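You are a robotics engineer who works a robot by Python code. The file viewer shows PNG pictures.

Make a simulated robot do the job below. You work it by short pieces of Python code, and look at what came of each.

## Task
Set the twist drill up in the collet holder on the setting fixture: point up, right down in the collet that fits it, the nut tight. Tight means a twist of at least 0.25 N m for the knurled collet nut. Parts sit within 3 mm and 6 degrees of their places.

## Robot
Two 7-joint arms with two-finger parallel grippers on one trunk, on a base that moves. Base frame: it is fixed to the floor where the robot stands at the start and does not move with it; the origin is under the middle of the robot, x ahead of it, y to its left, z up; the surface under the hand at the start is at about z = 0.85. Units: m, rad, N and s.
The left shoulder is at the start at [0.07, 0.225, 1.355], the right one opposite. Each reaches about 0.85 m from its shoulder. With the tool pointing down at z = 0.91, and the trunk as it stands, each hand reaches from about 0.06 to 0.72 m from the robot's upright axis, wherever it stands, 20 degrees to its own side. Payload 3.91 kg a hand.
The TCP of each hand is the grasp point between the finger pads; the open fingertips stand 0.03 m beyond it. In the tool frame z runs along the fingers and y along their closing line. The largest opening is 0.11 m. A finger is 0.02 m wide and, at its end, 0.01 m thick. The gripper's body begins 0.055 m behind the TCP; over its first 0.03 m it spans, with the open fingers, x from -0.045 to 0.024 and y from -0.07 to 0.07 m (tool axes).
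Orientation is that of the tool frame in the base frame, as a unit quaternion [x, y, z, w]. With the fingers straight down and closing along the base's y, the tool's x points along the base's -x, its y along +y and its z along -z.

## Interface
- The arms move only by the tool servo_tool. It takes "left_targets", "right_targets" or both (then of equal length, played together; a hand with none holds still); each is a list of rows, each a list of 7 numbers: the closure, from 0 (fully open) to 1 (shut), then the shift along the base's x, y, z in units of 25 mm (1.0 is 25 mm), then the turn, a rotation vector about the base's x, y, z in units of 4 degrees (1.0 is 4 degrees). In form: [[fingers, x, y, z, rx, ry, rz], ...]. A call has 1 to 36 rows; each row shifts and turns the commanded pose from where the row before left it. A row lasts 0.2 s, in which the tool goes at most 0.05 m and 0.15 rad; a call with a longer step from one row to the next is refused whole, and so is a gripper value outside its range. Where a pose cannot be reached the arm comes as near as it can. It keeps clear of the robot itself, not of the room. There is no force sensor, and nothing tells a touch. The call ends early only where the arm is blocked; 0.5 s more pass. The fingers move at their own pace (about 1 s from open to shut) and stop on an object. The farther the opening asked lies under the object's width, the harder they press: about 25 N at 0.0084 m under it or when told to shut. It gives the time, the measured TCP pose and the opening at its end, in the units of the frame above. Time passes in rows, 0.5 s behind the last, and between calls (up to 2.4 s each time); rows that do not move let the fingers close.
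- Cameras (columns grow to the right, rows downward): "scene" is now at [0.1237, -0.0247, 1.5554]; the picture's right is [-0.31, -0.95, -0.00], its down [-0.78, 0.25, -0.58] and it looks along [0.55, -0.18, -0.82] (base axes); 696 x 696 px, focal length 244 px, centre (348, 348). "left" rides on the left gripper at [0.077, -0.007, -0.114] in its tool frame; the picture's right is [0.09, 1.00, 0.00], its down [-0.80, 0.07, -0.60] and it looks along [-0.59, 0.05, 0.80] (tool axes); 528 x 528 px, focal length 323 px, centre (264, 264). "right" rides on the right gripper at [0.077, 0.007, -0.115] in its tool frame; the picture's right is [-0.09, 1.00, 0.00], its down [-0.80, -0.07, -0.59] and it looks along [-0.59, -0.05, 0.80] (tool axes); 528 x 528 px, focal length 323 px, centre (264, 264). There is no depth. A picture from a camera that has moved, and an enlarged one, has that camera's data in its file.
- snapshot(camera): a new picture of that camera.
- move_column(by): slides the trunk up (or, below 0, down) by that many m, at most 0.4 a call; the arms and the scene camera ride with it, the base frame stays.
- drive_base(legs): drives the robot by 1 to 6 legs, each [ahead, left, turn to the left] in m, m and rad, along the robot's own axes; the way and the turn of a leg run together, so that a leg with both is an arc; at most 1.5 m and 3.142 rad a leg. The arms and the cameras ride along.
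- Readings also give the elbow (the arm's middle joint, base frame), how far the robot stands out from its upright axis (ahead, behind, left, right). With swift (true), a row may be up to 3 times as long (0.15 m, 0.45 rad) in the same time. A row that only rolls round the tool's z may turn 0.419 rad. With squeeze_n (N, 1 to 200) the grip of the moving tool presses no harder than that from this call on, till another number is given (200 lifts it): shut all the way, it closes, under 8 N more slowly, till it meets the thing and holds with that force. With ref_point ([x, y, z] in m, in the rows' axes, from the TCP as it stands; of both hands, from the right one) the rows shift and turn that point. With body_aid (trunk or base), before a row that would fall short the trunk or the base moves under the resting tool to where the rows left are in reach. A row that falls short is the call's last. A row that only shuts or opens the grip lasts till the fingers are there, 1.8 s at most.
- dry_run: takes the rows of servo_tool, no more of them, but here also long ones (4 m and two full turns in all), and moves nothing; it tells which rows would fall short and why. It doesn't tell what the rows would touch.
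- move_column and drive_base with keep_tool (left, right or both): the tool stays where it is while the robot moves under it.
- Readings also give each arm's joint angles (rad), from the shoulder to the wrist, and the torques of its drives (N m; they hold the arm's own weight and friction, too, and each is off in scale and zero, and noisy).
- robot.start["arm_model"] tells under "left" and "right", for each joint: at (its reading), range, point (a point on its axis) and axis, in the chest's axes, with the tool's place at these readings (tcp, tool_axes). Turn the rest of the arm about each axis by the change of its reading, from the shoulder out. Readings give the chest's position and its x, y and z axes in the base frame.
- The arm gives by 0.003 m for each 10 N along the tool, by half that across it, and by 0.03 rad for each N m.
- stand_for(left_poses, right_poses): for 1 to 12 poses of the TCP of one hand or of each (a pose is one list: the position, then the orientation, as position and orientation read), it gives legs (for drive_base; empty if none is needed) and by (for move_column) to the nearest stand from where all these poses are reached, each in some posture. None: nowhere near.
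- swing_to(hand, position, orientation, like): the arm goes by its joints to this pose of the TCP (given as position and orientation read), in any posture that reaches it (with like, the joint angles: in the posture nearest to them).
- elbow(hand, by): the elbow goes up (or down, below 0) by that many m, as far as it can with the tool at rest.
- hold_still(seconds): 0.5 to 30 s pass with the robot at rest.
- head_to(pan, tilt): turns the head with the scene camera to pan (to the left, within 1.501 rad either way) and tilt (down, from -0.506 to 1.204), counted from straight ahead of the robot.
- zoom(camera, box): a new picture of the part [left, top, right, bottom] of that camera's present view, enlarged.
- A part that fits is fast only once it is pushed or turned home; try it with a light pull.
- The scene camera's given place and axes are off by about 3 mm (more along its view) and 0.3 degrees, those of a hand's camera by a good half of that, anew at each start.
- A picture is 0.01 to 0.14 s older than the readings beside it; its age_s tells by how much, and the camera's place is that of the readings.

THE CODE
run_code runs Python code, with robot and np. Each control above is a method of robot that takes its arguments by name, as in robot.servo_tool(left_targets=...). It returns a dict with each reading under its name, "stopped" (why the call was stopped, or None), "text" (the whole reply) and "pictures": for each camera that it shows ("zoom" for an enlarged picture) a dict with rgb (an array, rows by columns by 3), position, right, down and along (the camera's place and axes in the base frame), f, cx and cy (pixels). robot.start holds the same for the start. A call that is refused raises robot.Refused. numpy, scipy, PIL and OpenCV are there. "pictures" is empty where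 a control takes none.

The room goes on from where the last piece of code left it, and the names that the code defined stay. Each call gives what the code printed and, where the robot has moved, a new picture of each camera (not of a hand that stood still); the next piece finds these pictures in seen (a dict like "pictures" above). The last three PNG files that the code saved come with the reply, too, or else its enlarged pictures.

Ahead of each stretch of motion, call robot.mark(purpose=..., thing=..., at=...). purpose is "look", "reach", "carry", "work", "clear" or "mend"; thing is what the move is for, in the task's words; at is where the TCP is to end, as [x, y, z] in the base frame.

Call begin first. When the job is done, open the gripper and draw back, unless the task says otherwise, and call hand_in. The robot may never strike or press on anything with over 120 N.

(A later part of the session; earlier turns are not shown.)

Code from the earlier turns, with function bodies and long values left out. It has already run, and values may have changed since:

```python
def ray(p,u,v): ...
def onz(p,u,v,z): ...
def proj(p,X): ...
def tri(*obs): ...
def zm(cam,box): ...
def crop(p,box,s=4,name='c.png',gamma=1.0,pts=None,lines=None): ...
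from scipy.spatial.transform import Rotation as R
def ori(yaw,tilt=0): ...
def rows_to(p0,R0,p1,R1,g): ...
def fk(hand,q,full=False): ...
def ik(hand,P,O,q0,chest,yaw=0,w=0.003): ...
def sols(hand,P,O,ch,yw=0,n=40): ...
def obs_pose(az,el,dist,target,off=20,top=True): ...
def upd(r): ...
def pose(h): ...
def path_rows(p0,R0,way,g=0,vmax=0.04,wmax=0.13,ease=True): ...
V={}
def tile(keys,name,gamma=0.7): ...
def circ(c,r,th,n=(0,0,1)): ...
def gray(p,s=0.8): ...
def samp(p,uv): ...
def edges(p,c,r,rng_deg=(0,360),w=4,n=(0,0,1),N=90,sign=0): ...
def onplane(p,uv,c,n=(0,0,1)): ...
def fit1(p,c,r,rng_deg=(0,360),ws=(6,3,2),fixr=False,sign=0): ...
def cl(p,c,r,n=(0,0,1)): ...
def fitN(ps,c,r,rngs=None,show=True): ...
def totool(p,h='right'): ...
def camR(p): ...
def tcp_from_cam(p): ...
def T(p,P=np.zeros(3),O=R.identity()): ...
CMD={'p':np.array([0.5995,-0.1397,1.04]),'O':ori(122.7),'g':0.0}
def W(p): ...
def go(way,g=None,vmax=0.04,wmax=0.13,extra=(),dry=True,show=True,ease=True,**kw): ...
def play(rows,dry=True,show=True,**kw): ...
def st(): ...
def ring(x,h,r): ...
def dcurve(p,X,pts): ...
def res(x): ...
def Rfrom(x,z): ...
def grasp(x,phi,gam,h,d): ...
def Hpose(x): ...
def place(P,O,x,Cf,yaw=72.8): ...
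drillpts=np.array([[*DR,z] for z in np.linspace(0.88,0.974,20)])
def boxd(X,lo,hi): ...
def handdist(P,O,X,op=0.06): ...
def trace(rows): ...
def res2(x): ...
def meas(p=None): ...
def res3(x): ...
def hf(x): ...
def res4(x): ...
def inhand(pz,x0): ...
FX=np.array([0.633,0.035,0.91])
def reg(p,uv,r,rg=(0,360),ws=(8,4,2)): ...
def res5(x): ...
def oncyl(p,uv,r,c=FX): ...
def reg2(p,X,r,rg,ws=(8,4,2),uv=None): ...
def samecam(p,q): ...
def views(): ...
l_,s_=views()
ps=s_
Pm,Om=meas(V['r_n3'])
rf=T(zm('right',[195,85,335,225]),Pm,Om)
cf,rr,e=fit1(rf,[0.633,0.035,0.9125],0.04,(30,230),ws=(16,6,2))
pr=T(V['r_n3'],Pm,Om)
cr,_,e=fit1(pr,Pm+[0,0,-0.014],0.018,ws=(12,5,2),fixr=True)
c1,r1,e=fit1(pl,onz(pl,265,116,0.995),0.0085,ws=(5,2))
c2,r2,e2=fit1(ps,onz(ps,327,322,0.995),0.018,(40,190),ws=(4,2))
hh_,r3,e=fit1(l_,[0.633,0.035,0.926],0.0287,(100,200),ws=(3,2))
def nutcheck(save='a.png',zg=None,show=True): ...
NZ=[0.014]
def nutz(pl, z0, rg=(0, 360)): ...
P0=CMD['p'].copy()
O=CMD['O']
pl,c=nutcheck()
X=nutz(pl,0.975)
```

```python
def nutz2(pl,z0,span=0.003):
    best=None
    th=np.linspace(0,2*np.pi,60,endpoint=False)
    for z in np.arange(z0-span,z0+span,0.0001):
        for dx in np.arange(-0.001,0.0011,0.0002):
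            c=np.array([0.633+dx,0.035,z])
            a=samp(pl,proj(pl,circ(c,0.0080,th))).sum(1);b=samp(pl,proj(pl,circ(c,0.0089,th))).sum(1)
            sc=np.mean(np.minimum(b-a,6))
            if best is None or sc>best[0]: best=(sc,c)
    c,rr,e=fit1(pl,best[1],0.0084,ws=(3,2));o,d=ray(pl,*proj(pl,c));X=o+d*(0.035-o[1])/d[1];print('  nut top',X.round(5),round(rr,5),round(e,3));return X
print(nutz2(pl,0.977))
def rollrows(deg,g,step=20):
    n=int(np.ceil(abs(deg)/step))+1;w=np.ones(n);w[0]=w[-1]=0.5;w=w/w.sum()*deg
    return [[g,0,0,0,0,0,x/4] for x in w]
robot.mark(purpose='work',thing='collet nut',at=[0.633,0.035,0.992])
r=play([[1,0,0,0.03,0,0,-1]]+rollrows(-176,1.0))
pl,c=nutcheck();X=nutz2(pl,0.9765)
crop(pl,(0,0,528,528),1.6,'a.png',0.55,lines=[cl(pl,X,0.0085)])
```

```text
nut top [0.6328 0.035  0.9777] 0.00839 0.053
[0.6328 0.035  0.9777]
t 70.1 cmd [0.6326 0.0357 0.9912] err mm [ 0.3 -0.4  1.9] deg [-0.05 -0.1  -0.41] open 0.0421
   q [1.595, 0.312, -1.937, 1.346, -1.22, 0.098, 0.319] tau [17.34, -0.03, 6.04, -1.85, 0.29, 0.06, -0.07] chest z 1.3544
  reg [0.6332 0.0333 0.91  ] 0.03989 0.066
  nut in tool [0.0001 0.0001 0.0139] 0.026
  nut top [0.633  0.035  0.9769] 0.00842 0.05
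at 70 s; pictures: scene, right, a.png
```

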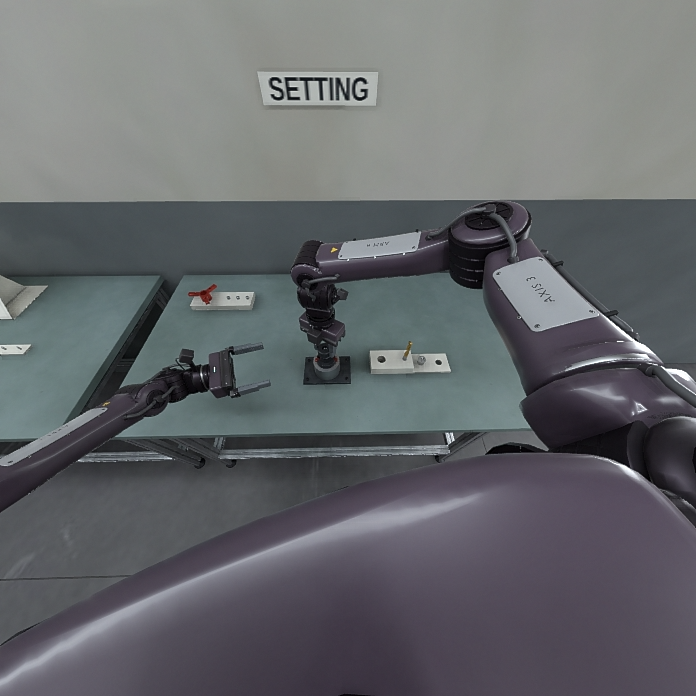

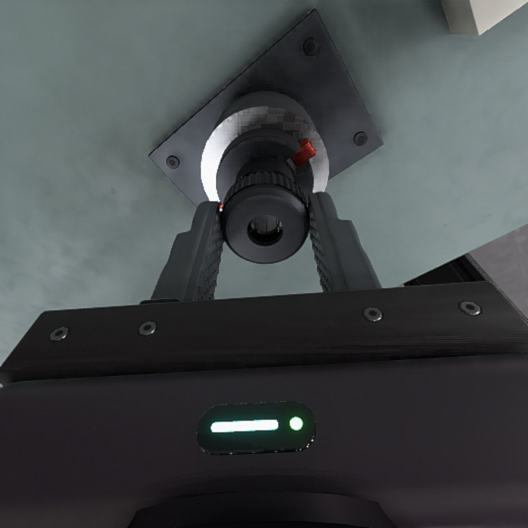

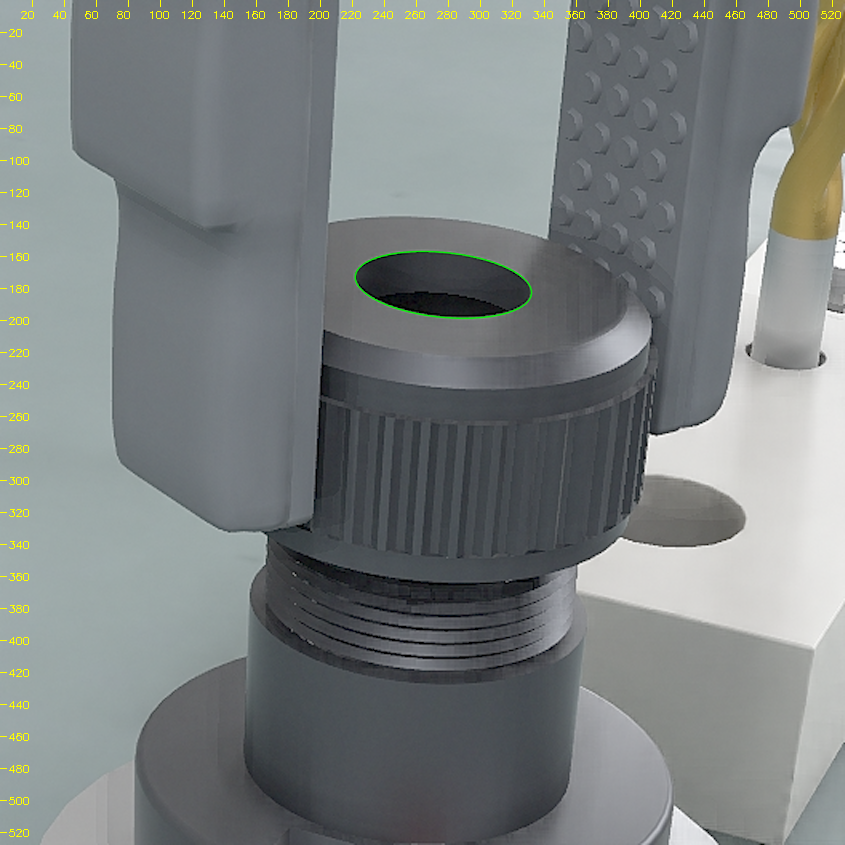

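```python
r=play(rollrows(-144,1.0))
pl,c=nutcheck();X=nutz2(pl,0.976)
crop(pl,(0,0,528,528),1.6,'a.png',0.55,lines=[cl(pl,X,0.0085)]);crop(V['nr'],(150,190,380,400),4,'b.png',0.45)
print(r['text'])
```

```text
t 72.2 cmd [0.6326 0.0357 0.9912] err mm [0.7 0.6 2.3] deg [-0.23  0.02 -0.17] open 0.0421
   q [1.504, 0.33, -1.799, 1.311, -1.312, -0.002, 2.772] tau [17.74, 0.05, 7.17, -1.24, 0.38, -0.04, -0.07] chest z 1.3559
  reg [0.6323 0.0324 0.91  ] 0.04018 0.064
  nut in tool [0.     0.0001 0.014 ] 0.031
  nut top [0.6327 0.035  0.9767] 0.00826 0.09
time_s: 72.2
left_position: [0.6174, 0.225, 1.0004]
left_orientation: [0.526, -0.509, 0.488, 0.476]
left_opening: 0.1102
left_joint angles: [0.918, 0.817, -1.56, 1.258, -0.094, 1.059, -2.3]
left_joint torques: [14.41, 3.99, 6.98, 3.05, 1.2, 0.64, 0.02]
left_elbow: [0.3468, 0.549, 1.2226]
right_position: [0.6333, 0.0363, 0.9935]
right_orientation: [0.106, 0.994, -0.002, 0.0]
right_opening: 0.0421
right_joint angles: [1.504, 0.33, -1.799, 1.311, -1.312, -0.002, 2.772]
right_joint torques: [17.74, 0.05, 7.17, -1.24, 0.38, -0.04, -0.07]
right_elbow: [0.4613, -0.1859, 1.333]
right joints allow a turn about the tool's z of: [0.349, -6.109]
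trunk travel left (down, up): [-0.85, 0.09]
robot x, y, heading: [0.097, 0.1233, -0.001]
stands out: [0.587, 0.265, 0.495, 0.378]
chest position: [0.1064, 0.1206, 1.3559]
chest axes: [[1.0, -0.0003, -0.0042], [0.0003, 1.0, -0.0006], [0.0042, 0.0006, 1.0]]
head pan, tilt: [-0.316, 0.955]
at 72 s; pictures: scene, right, a.png, b.png
```

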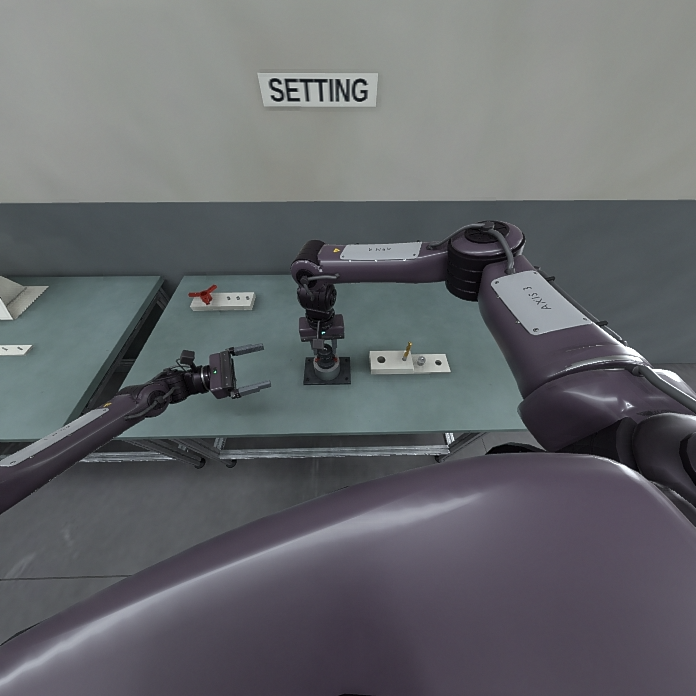

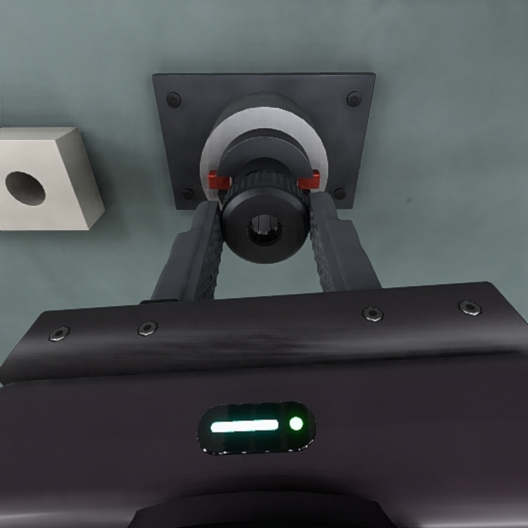

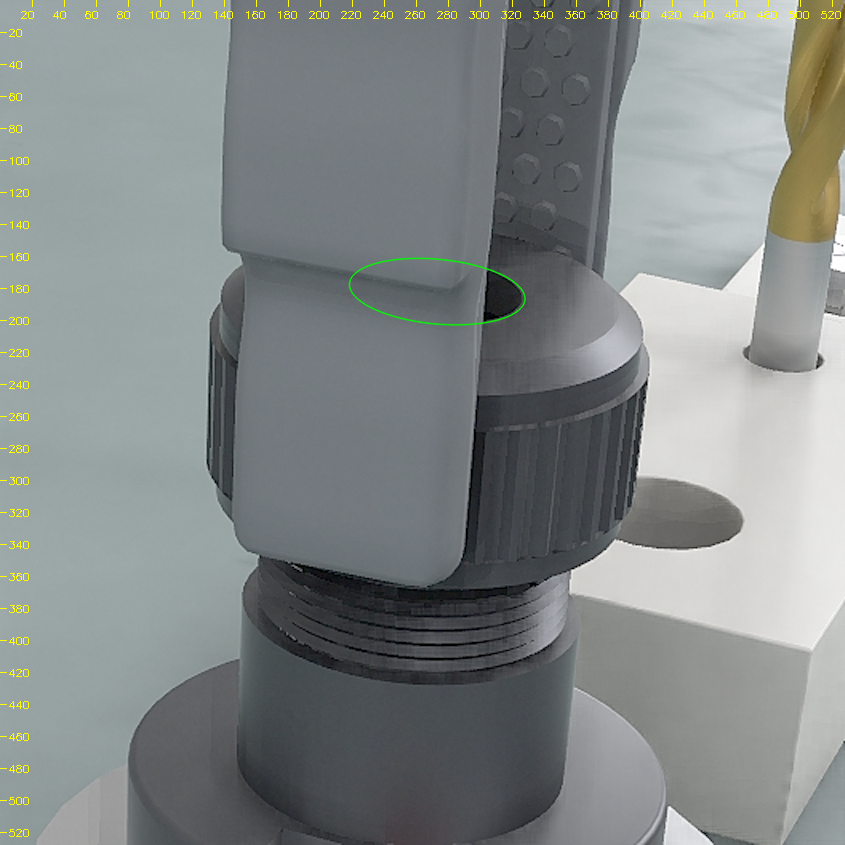

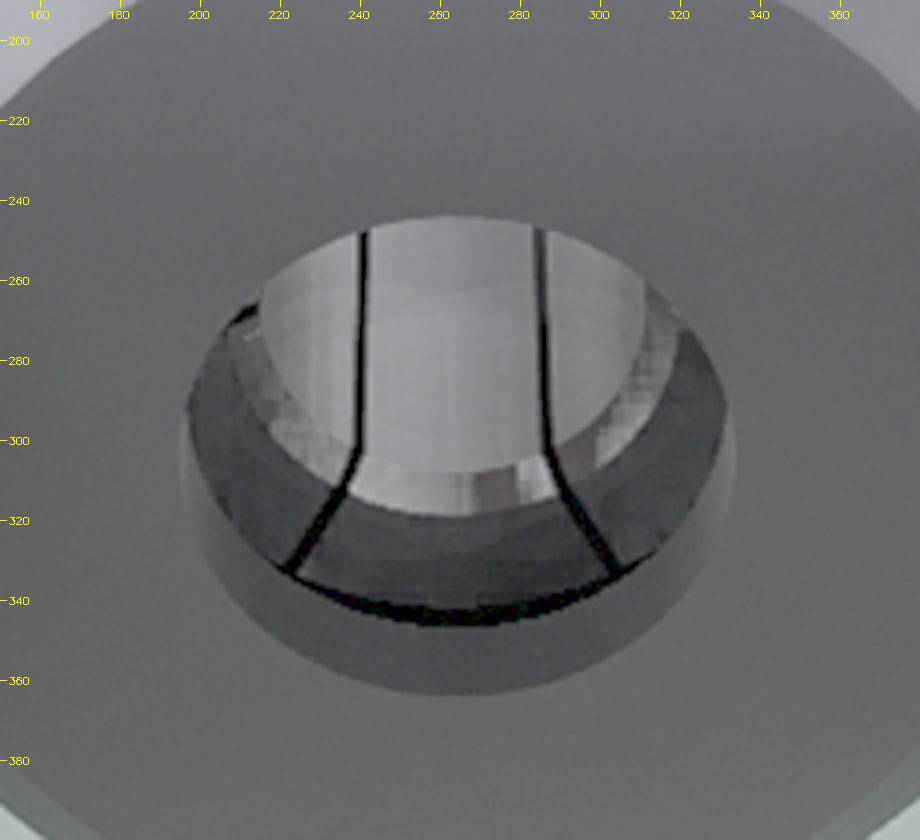

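```python
def depth_on_axis(p,c,r,uv):
    # height at which a ray meets the far wall of a cylinder of radius r about the axis through c
    o,d=ray(p,*uv);o2=(o-c)[:2];d2=d[:2];A=d2@d2;B=2*o2@d2;Cc=o2@o2-r*r
    t=(-B+np.sqrt(B*B-4*A*Cc))/(2*A);return (o+d*t)[2]
p=T(V['nr']);c,_,e=fit1(p,[0,0,0.014],0.018,ws=(8,4,2),fixr=True)
ch_,rh,e=fit1(p,c,0.0085,(110,250),ws=(3,2));print(c,ch_,rh)
print('hole top',depth_on_axis(p,c,0.0085,(264,363.7)),'plate bottom',depth_on_axis(p,c,0.0085,(264,346.5)),'collet',depth_on_axis(p,c,0.0072,(263,319)),depth_on_axis(p,c,0.0108,(263,342)))
```

```text
[0.     0.0001 0.014 ] [0.     0.0001 0.014 ] 0.008500429574679629
hole top 0.014170963489703522 plate bottom 0.018210139400311173 collet 0.022893345878206253 0.022920724901396752
at 72 s; pictures: none, as the robot has not moved
```

```python
def gap():
    V['nr']=zm('right',[220,185,308,273]);p=T(V['nr']);pf=T(zm('right',[195,150,335,290]))
    best=None
    for z0 in np.arange(0.006,0.027,0.002):
        try: c,_,e=fit1(pf,[0,0,z0],0.018,ws=(6,3,2),fixr=True)
        except Exception: continue
        if best is None or e<best[1]: best=(c,e)
    c=best[0]
    zs=np.arange(c[2]+0.003,c[2]+0.011,0.00005);th=np.radians(np.linspace(150,210,25))
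    sc=[np.mean(samp(p,proj(p,circ([c[0],c[1],z],0.0069,th))).sum(1)-samp(p,proj(p,circ([c[0],c[1],z],0.0075,th))).sum(1)) for z in zs]
    z=zs[np.argmax(sc)];print('  nut in tool',c,round(best[1],3),'gap mm',round((z-c[2]-0.0041)*1e3,2));return c
gap()
def turnrows(deg,g,dz,step=20):
    s=np.sign(deg)
    mid=deg-s*16;n=int(np.ceil(abs(mid)/step))
    return [[g,0,0,dz/0.05,0,0,s*2]]+[[g,0,0,0,0,0,mid/n/4]]*n+[[g,0,0,dz/0.05,0,0,s*2]]
robot.mark(purpose='work',thing='collet nut',at=[0.633,0.035,0.99])
r=play([[0.5,0,0,0,0,0,0]]+turnrows(324,0.5,0,23.8))
r=play([[1,0,0,0,0,0,0]]+turnrows(-324,1.0,-0.00135,22),squeeze_n=10)
gap();tile(['nr'],'b.png',0.45)
```

```text
nut in tool [0.     0.0001 0.014 ] 0.025 gap mm 5.0
t 77.0 cmd [0.6326 0.0357 0.9912] err mm [ 0.3 -0.9 -1.2] deg [-0.05 -0.1  -0.05] open 0.0546
   q [1.796, 0.213, -2.271, 1.421, -0.951, 0.304, -2.648] tau [18.99, 1.72, 6.04, -3.77, 0.25, -0.08, -0.11] chest z 1.3524
t 81.9 cmd [0.6326 0.0357 0.9899] err mm [ 0.5 -1.2 -0.4] deg [-0.1   0.13 -0.17] open 0.0423
   q [1.518, 0.328, -1.827, 1.314, -1.293, 0.017, 2.779] tau [18.88, -0.34, 7.29, -1.39, 0.35, 0.13, -0.1] chest z 1.3558
  nut in tool [0.0004 0.0001 0.0128] 0.024 gap mm 3.4
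at 82 s; pictures: scene, b.png
```

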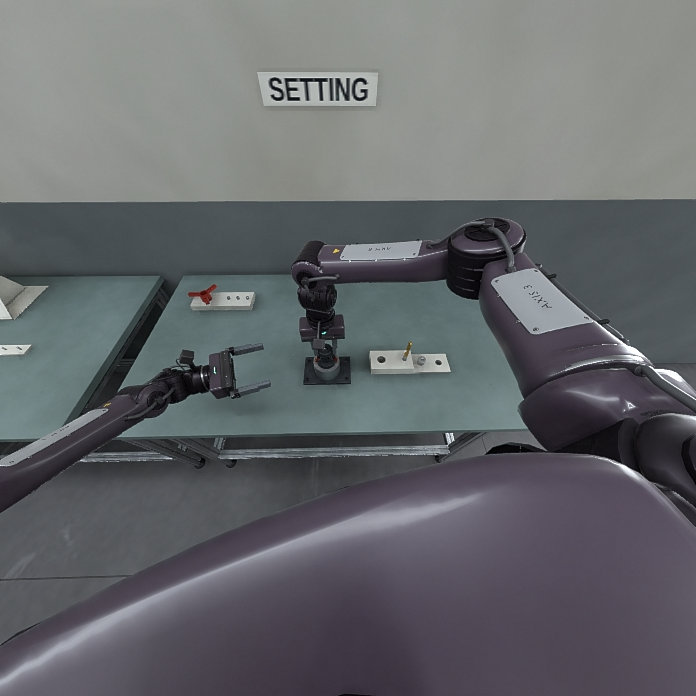

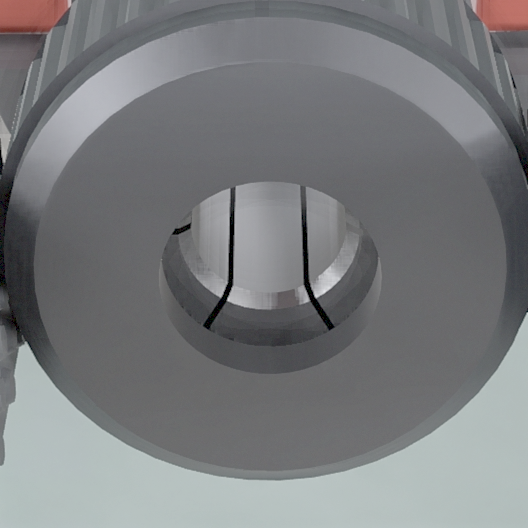

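```python
r=play([[0.5,0,0,0,0,0,0]]+turnrows(338,0.5,0,23.8))
r=play([[1,0,0,0,0,0,0]]+turnrows(-338,1.0,-0.0014,22))
gap();tile(['nr'],'b.png',0.45)
```

```text
t 86.2 cmd [0.6326 0.0357 0.9899] err mm [-0.3 -1.6 -0.6] deg [-0.29 -0.15  0.03] open 0.0552
   q [1.829, 0.176, -2.346, 1.429, -0.878, 0.34, -2.843] tau [18.75, 1.1, 5.39, -4.25, 0.12, 0.08, -0.15] chest z 1.3557
t 91.1 cmd [0.6326 0.0357 0.9885] err mm [ 0.7 -1.6 -0.5] deg [-0.09  0.24 -0.29] open 0.0424
   q [1.532, 0.321, -1.861, 1.316, -1.271, 0.038, 2.791] tau [19.13, 0.05, 7.85, -1.6, 0.77, -0.19, -0.11] chest z 1.3557
  nut in tool [0.0006 0.0001 0.0122] 0.029 gap mm 1.85
at 91 s; pictures: scene, b.png
```

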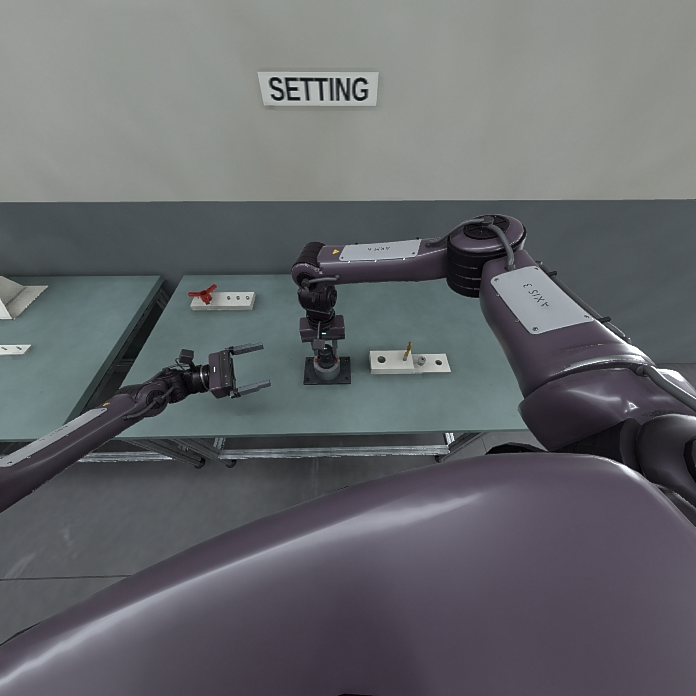

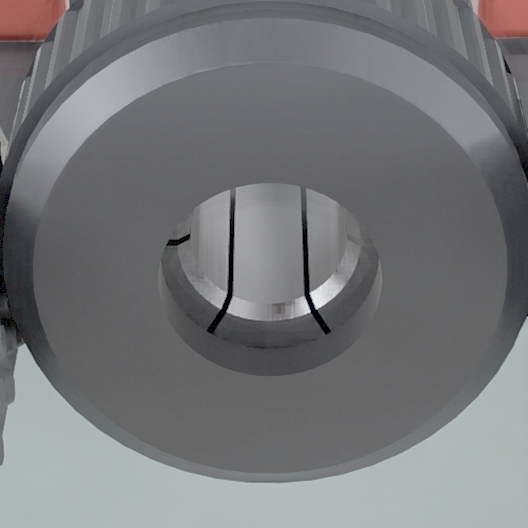

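```python
r=play([[0.5,0,0,0,0,0,0]]+turnrows(332,0.5,0,23.8))
r=play([[1,0,0,0,0,0,0]]+turnrows(-260,1.0,-0.0011,22))
gap();tile(['nr'],'b.png',0.45)
```

```text
t 95.4 cmd [0.6326 0.0357 0.9885] err mm [ 0.2 -1.7 -0.6] deg [-0.11  0.04  0.12] open 0.0551
   q [1.829, 0.175, -2.351, 1.428, -0.873, 0.342, -2.74] tau [18.85, 1.02, 5.81, -4.31, 0.06, 0.04, -0.07] chest z 1.3536
t 99.9 cmd [0.6326 0.0357 0.9874] err mm [-0.4 -1.5 -0.8] deg [-0.02  0.26  0.1 ] open 0.042
   q [1.56, 0.316, -1.902, 1.326, -1.243, 0.07, 1.546] tau [20.16, 0.07, 7.81, -1.8, 0.14, 0.05, -0.14] chest z 1.3535
  nut in tool [0.0003 0.0002 0.0124] 0.028 gap mm 0.7
at 100 s; pictures: scene, right, b.png
```

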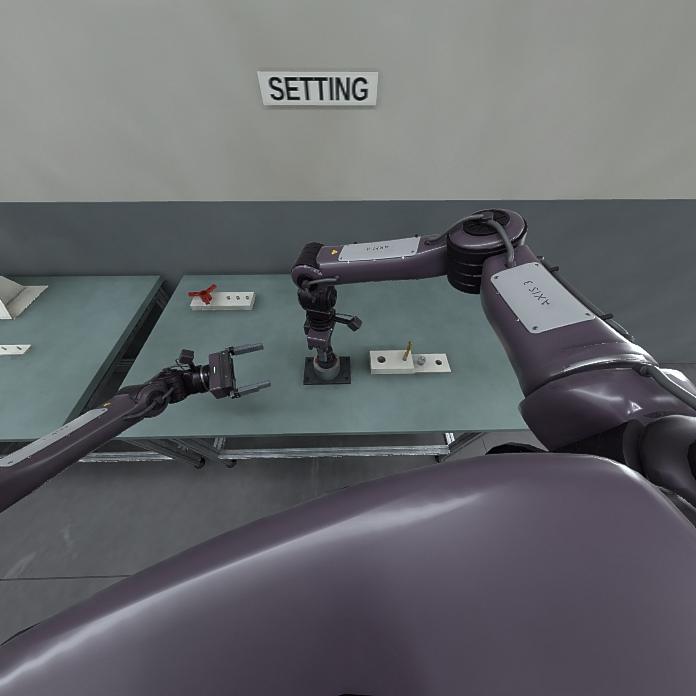

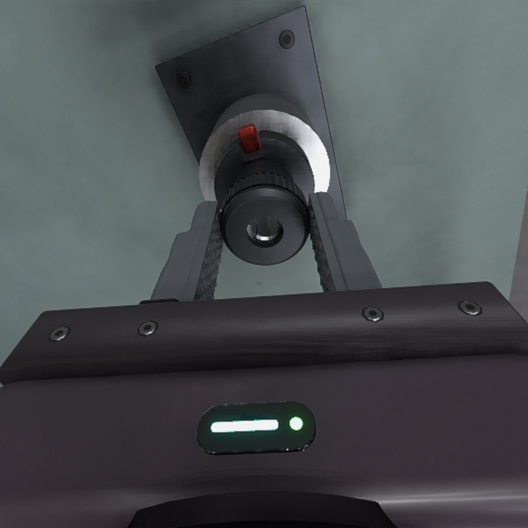

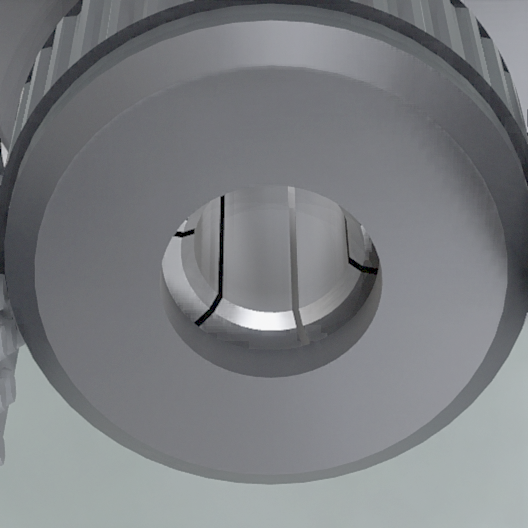

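```python
P0=CMD['p'].copy()
robot.mark(purpose='clear',thing='collet nut',at=(P0+[0,0,0.03]).tolist())
play([[0.5,0,0,0,0,0,0],[0.5,0,0,0.5,0,0,1],[0.5,0,0,0.9,0,0,2]],show=False,squeeze_n=200)
DR=np.array([0.5800,-0.2110])
way=[([0.625,0.0,1.03],ori(88)),([0.586,-0.185,1.028],ori(160)),([*DR,1.015],ori(172))]
rows=path_rows(CMD['p'],CMD['O'],way,0.68,vmax=0.04,wmax=0.147)
print(len(rows),[round(handdist(P,O,drillpts,0.035),3) for P,O in trace(rows)])
robot.mark(purpose='reach',thing='twist drill',at=[*DR,0.942])
r=play(rows)
V['r_d1']=zm('right',[205,115,325,235]);V['l_d1']=zm('left',[250,60,350,160]);V['s_d1']=zm('scene',[350,290,466,406]);tile(['r_d1','l_d1'],'a.png',0.7)
```

```text
13 [np.float64(0.2), np.float64(0.19), np.float64(0.179), np.float64(0.16), np.float64(0.134), np.float64(0.109), np.float64(0.085), np.float64(0.062), np.float64(0.041), np.float64(0.026), np.float64(0.024), np.float64(0.016), np.float64(0.011)]
t 105.0 cmd [ 0.58  -0.211  1.015] err mm [-0.2 -1.1  0.6] deg [-0.01 -0.11 -0.15] open 0.0348
   q [1.859, 0.977, -2.222, 1.689, -1.141, 0.108, -0.744] tau [15.02, -2.09, 7.66, -2.23, 0.13, -0.02, -0.08] chest z 1.356
at 105 s; pictures: scene, right, a.png
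```

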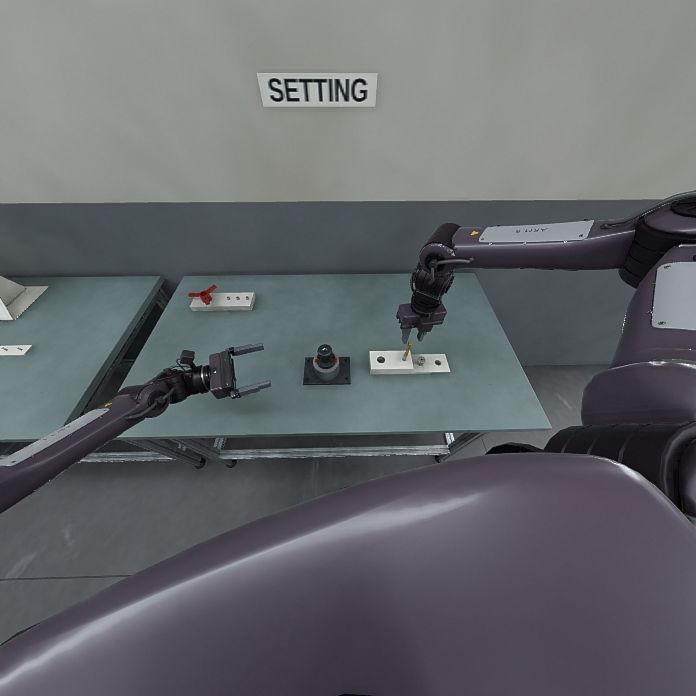

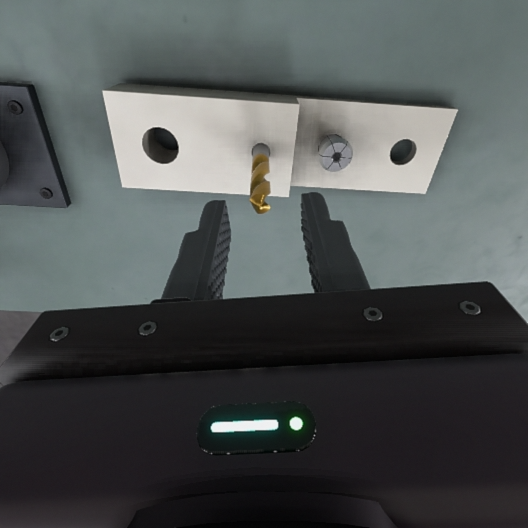

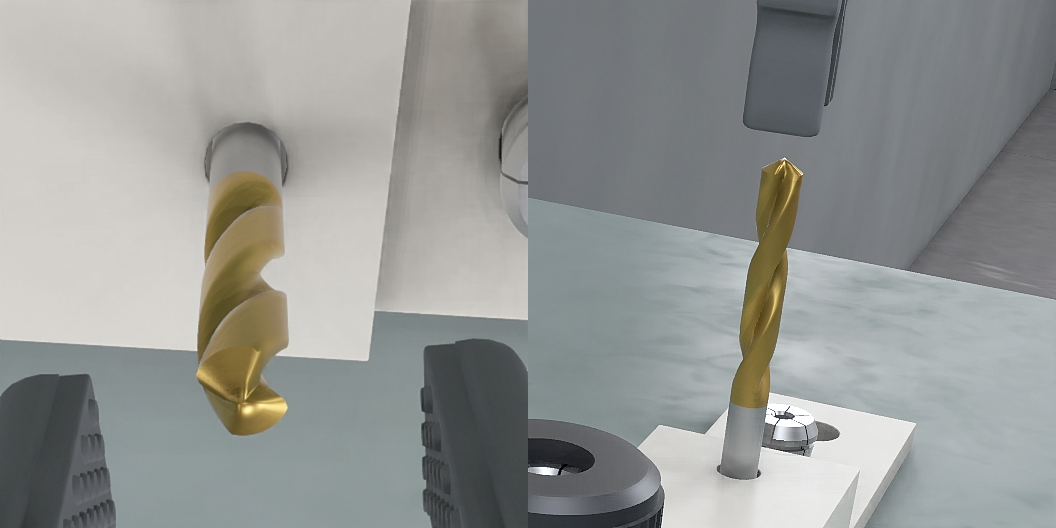

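```python
Pm,Om=meas(V['r_d1']);print(Pm-CMD['p'])
p=T(V['r_d1'],Pm,Om);pl=V['l_d1'];ps=V['s_d1']
cb,rb,e=fit1(p,onz(p,247,162,0.881),0.007,(-110,90),ws=(5,2));print('hole',cb,rb,e)
print('tip',tri((p,242,402),(pl,257,157)),onz(p,242,402,0.9725))
print('base',tri((p,*proj(p,cb)),(pl,211,472)))
print('tool axis seen by left',proj(pl,Pm-[0,0,0.03]),proj(pl,Pm+Om.apply([0,-0.03,0.03])))
crop(p,(170,100,330,450),2.6,'a.png',0.9,pts=proj(p,np.array([[*Pm[:2],z] for z in np.linspace(0.88,0.972,24)])))
crop(pl,(170,80,340,500),2.2,'b.png',0.9,pts=proj(pl,np.array([[*Pm[:2],z] for z in np.linspace(0.88,1.0,30)])))
```

```text
[ 0.0006 -0.002  -0.0002]
hole [ 0.5797 -0.21    0.881 ] 0.007357050888555399 0.06469884436494402
tip (array([ 0.5795, -0.2103,  0.9733]), array([0.0007, 0.0007])) [ 0.5799 -0.2102  0.9725]
base (array([ 0.5795, -0.2101,  0.8822]), array([0.0006, 0.0006]))
tool axis seen by left [256.9992 110.3969] [246.2416 132.5339]
at 105 s; pictures: a.png, b.png
```

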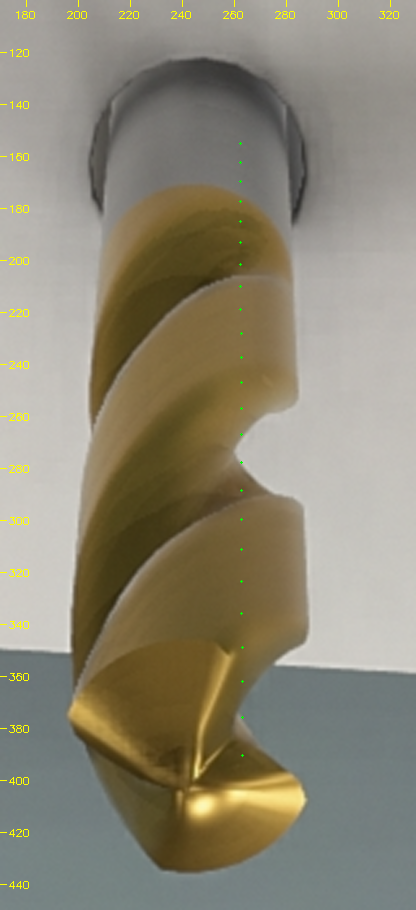

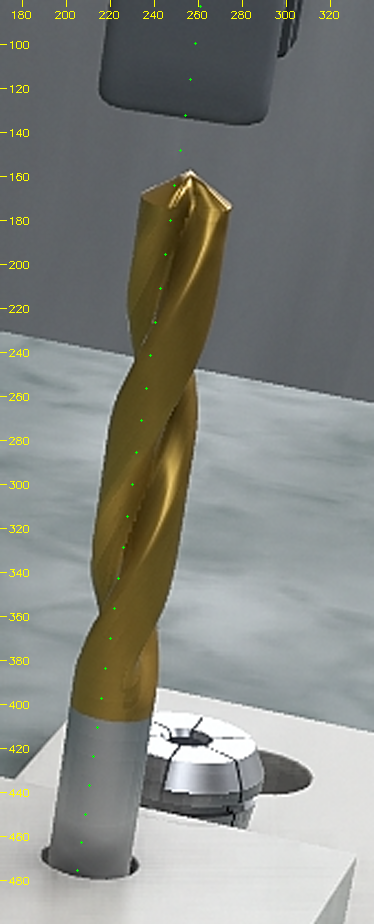

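```python
Pc=np.array([0.5794,-0.2088,0.945])
r=go([(Pc+[0,0,0.055],CMD['O']),(Pc,CMD['O'])],g=0.72,vmax=0.018)
V['r_d2']=zm('right',[190,150,340,300]);V['l_d2']=zm('left',[250,60,350,160])
Pm,Om=meas(V['r_d2']);print(Pm-CMD['p'])
p=T(V['r_d2'],Pm,Om)
cb,rb,e=fit1(p,[0.5797,-0.2101,0.881],0.0073,(-100,80),ws=(8,4,2));print('hole',cb,rb,e,'rel',cb-Pm)
crop(p,(120,0,420,528),1.7,'a.png',0.7,pts=proj(p,np.array([Pm+Om.apply([0,0,z]) for z in np.linspace(-0.03,0.065,20)])));tile(['l_d2'],'b.png')
```

```text
t 106.4 cmd [ 0.5794 -0.2088  0.945 ] err mm [ 0.2  0.  -1.3] deg [ 0.02  0.34 -0.26] open 0.0308
   q [1.66, 0.922, -2.194, 1.587, -1.018, 0.045, -0.768] tau [16.25, 0.39, 6.88, -1.15, 0.25, -0.14, -0.13] chest z 1.3539
[ 0.0006 -0.0004 -0.0011]
hole [ 0.5795 -0.2099  0.881 ] 0.007372274543959504 0.06270872427170757 rel [-0.0005 -0.0007 -0.0629]
at 106 s; pictures: scene, right, a.png, b.png
```

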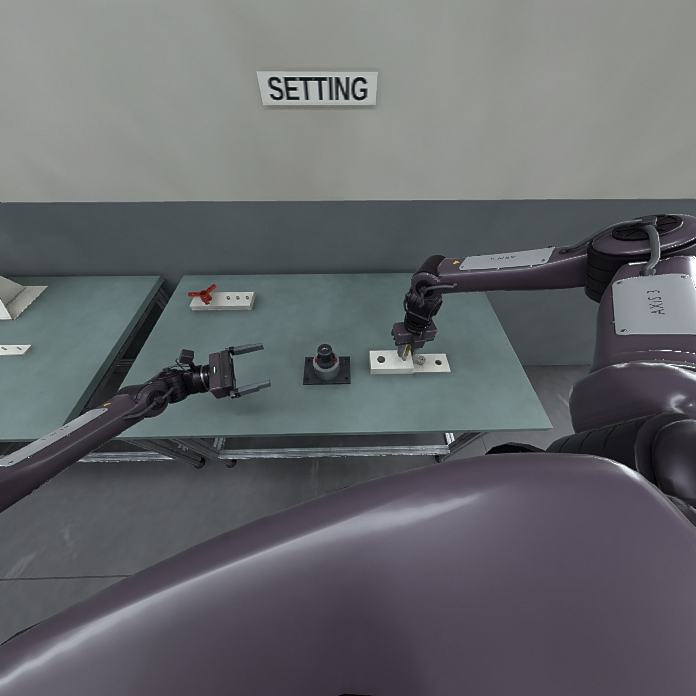

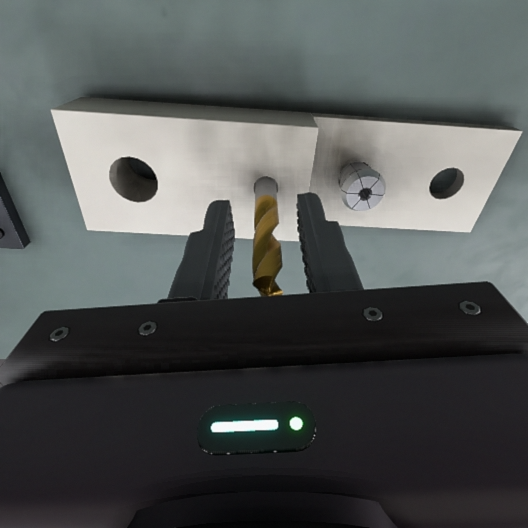

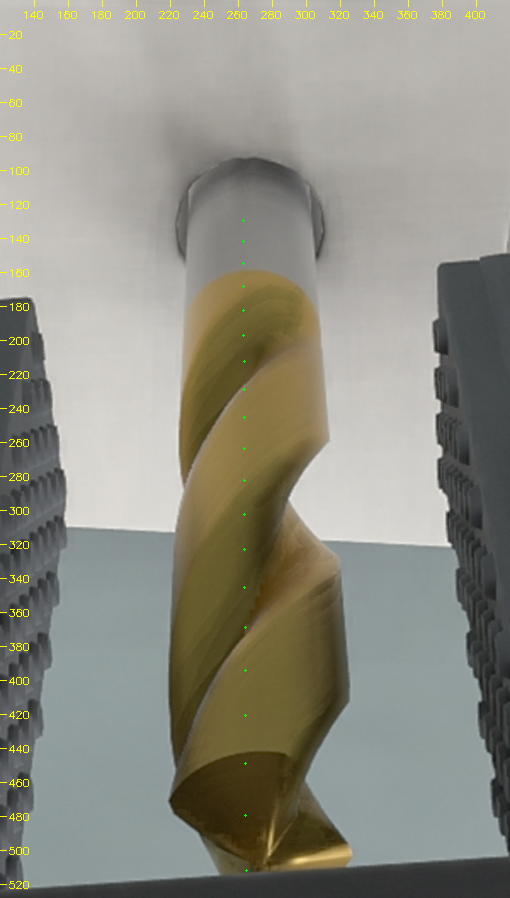

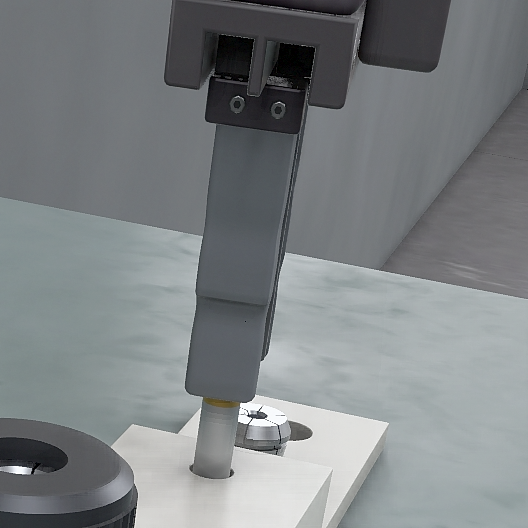

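```python
r=play([[0.8,-0.008,-0.028,0,0,0,0],[1,0,0,0,0,0,0]])
P0=CMD['p'].copy()
robot.mark(purpose='carry',thing='twist drill',at=[0.633,0.035,1.02])
r=go([(P0+[0,0,0.042],CMD['O'])],vmax=0.008)
V['r_d3']=zm('right',[190,130,340,280]);V['l_d3']=zm('left',[245,75,333,163]);tile(['r_d3','l_d3'],'a.png',0.8)
```

```text
t 107.6 cmd [ 0.5792 -0.2095  0.945 ] err mm [ 1.2 -0.7 -0.1] deg [ 0.03  0.46 -0.26] open 0.0116
   q [1.662, 0.922, -2.194, 1.583, -1.019, 0.049, -0.771] tau [15.79, -0.61, 7.13, -1.38, 0.24, -0.08, -0.11] chest z 1.3539
t 109.4 cmd [ 0.5792 -0.2095  0.987 ] err mm [ 0.  -1.7  0.5] deg [ 0.15  0.45 -0.26] open 0.0116
   q [1.752, 0.97, -2.161, 1.651, -1.124, 0.068, -0.763] tau [15.86, -1.54, 7.69, -2.07, 0.11, 0.01, -0.15] chest z 1.3539
at 109 s; pictures: scene, right, a.png
```

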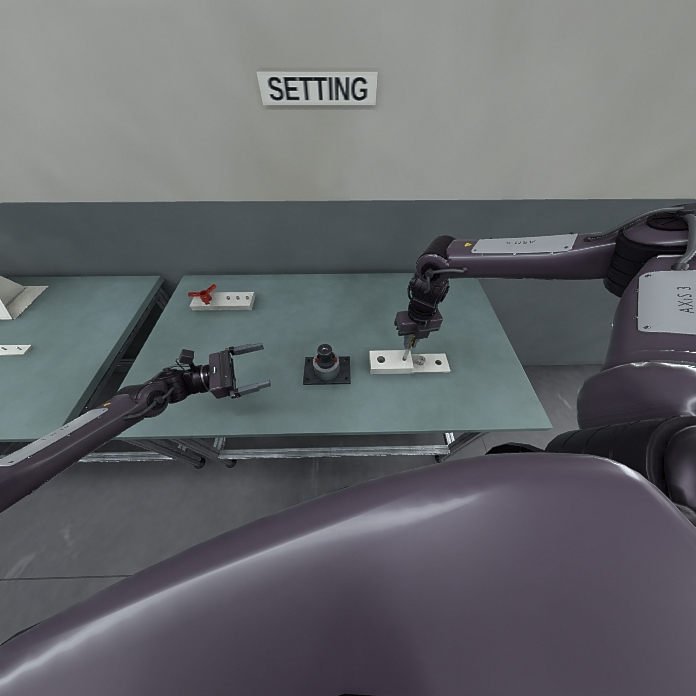

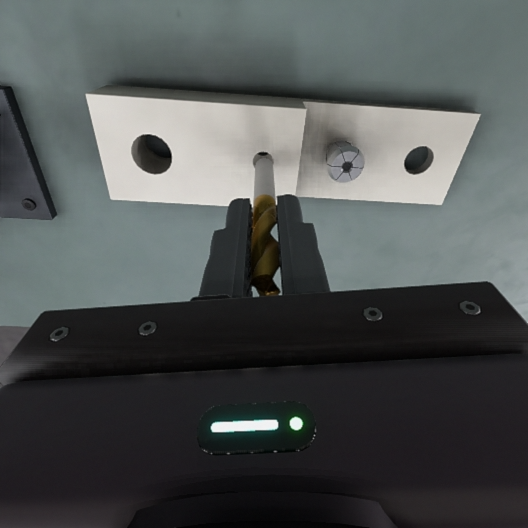

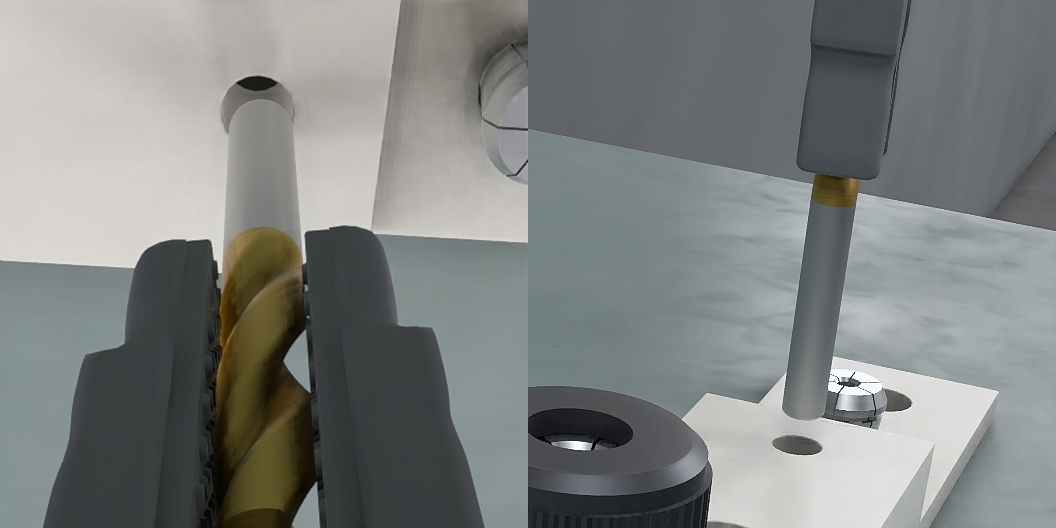

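```python
P0=CMD['p'].copy()
way=[([0.586,-0.18,1.05],ori(190)),([0.612,-0.06,1.086],ori(238)),([0.6326,0.0357,1.086],ori(272)),([0.6326,0.0357,1.076],ori(275))]
rows=path_rows(CMD['p'],CMD['O'],way,1.0,vmax=0.035,wmax=0.145);print(len(rows))
r=play(rows)
V['r_d4']=zm('right',[200,110,330,240]);V['l_d4']=zm('left',[208,75,308,175]);V['s_d4']=zm('scene',[270,280,386,396])
crop(V['r_d4'],(130,40,400,400),2.5,'a.png',0.6);crop(V['l_d4'],(130,0,420,420),2.2,'b.png',0.6);crop(V['s_d4'],(240,270,420,450),5,'c.png',0.6)
```

```text
14
t 113.4 cmd [0.6326 0.0357 1.076 ] err mm [ 0.5 -0.7  0.3] deg [ 0.08  0.08 -0.38] open 0.0116
   q [1.897, 0.297, -2.107, 1.484, -1.155, 0.347, -2.046] tau [19.84, 1.57, 7.17, -3.85, 0.2, -0.02, -0.13] chest z 1.3556
at 113 s; pictures: scene, right, a.png, b.png, c.png
```

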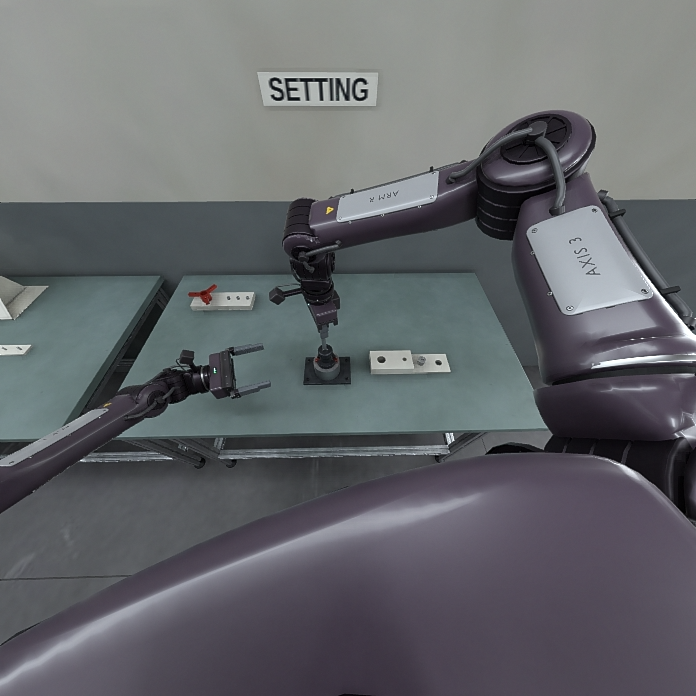

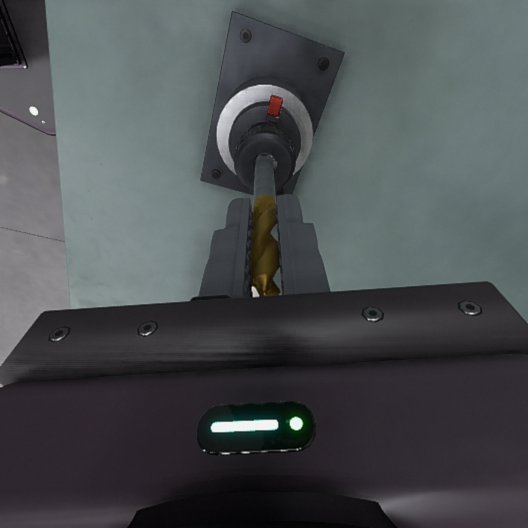

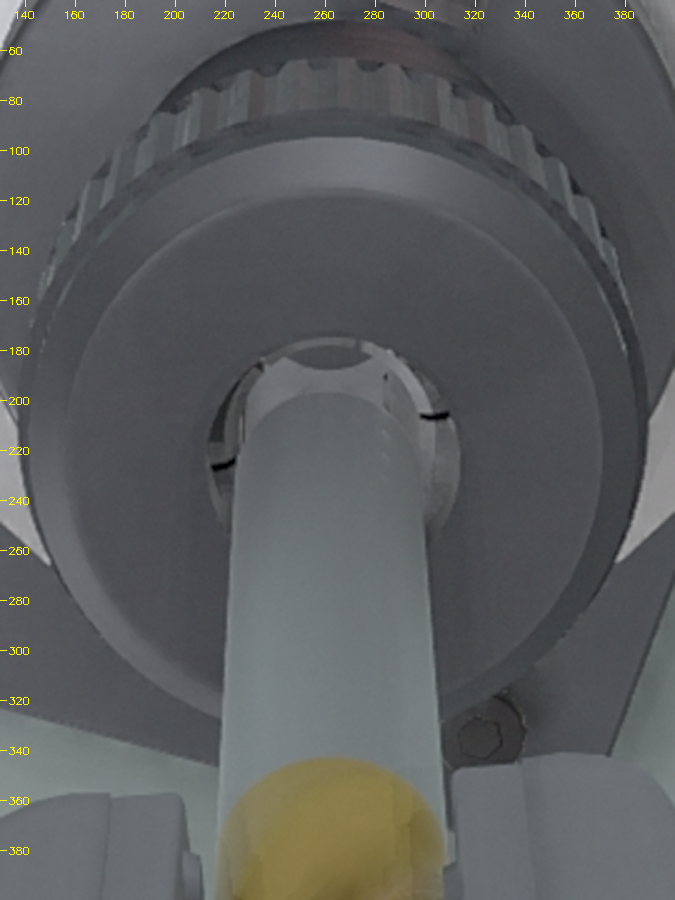

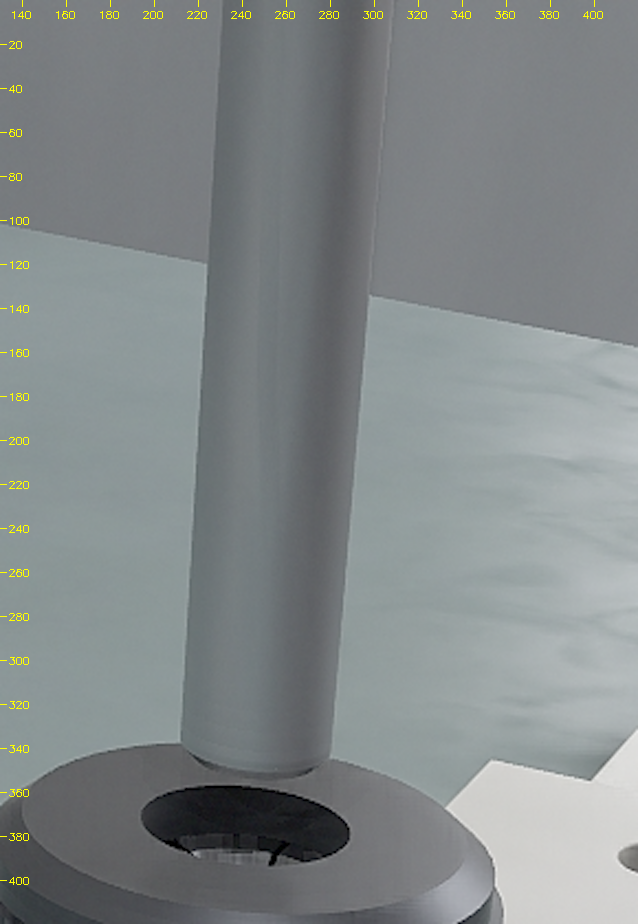

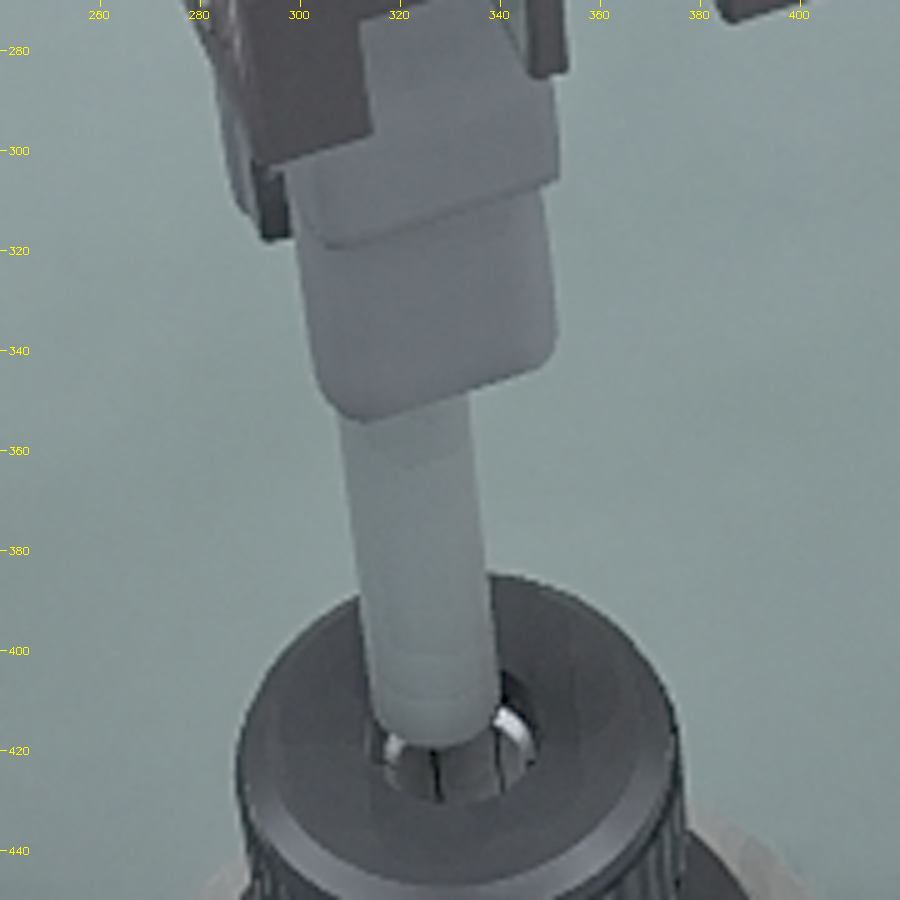

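```python
def drillaxis(p,c0,zs,w=5):
    # mid-line of the silhouette near an upright line through c0; returns the plane (normal, point) and pixel mid points
    mids=[]
    for z in zs:
        X=np.array([c0[0],c0[1],z]);v=X-p['position'];n=np.cross(v,[0,0,1]);n/=np.linalg.norm(n)
        a,b=proj(p,X-n*0.006),proj(p,X+n*0.006);e=(b-a)/np.linalg.norm(b-a);s=np.arange(-w,w+.01,0.1);out=[]
        for q in (a,b):
            uv=q+np.outer(s,e);G=np.linalg.norm(samp(p,uv+e*0.5)-samp(p,uv-e*0.5),axis=1);out.append(uv[G.argmax()])
        m=(out[0]+out[1])/2;o,d=ray(p,*m);t=(X-o)@d;off=(o+d*t-X)@n
        mids.append((z,off*1e3,np.linalg.norm(out[1]-out[0])/np.linalg.norm(b-a)*12))
    return n,np.array(mids)
NT=np.array([0.633,0.035,0.9728])
l0=reg2(zm('left',[200,130,310,240]),FX,0.04,(10,170),ws=(14,5,2));X=nutz2(samecam(zm('left',[208,112,296,200]),l0),0.973);NT[2]=X[2]
pl=reg2(samecam(V['l_d4'],l0),NT,0.0085,(0,360),ws=(4,2))
ps=reg2(V['s_d4'],NT,0.018,(60,260),ws=(5,2),uv=(331.5,417))
Pm,Om=meas(V['r_d4']);pr=reg2(T(V['r_d4'],Pm,Om),NT,0.018,(-30,210),ws=(8,3,2))
for nm,p,zs,w in [('left',pl,np.arange(0.984,1.032,0.006),9),('scene',ps,np.arange(0.982,1.025,0.006),6),('right',pr,np.arange(0.984,1.032,0.006),7)]:
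    n,m=drillaxis(p,NT,zs,w);print(nm,n);print(m.T)
print('end',tri((pl,246,340),(ps,327,408.5)),Pm)
```

```text
reg [0.6328 0.0334 0.91  ] 0.04001 0.057
  nut top [0.6328 0.035  0.9729] 0.00841 0.033
  reg [0.6328 0.035  0.9729] 0.00841 0.048
  reg [0.6315 0.0349 0.9729] 0.01832 0.089
  reg [0.6333 0.035  0.9729] 0.01812 0.022
left [-0.9993 -0.0372  0.    ]
[[ 0.984   0.99    0.996   1.002   1.008   1.014   1.02    1.026   1.032 ]
 [ 0.4154  0.4013  0.3789  0.357   0.3192  0.2662  0.2702  0.2035  0.2697]
 [11.9483 11.966  11.9664 11.9669 11.9673 11.6458 11.7937 11.7967 12.0925]]
scene [-0.1555 -0.9878  0.    ]
[[ 0.982   0.988   0.994   1.      1.006   1.012   1.018   1.024 ]
 [-1.4378 -1.2144 -1.2295 -1.1975 -1.1194 -0.9732 -0.8747 -0.7093]
 [12.0956 12.427  12.3769 12.2339 12.     11.6311 11.7253 11.8637]]
right [-1.      0.0049  0.    ]
[[ 0.984   0.99    0.996   1.002   1.008   1.014   1.02    1.026   1.032 ]
 [ 0.3068  0.2919  0.2773  0.2029  0.1906  0.1858  0.1112  0.1082 -0.2253]
 [12.4527 12.4898 12.4938 12.3464 12.3527 12.3152 12.4188 12.3805 12.4231]]
end (array([0.6328, 0.0365, 0.9797]), array([0.0002, 0.0002])) [0.6332 0.0355 1.0757]
at 113 s; pictures: 228_zoom.png, 229_zoom.png
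```

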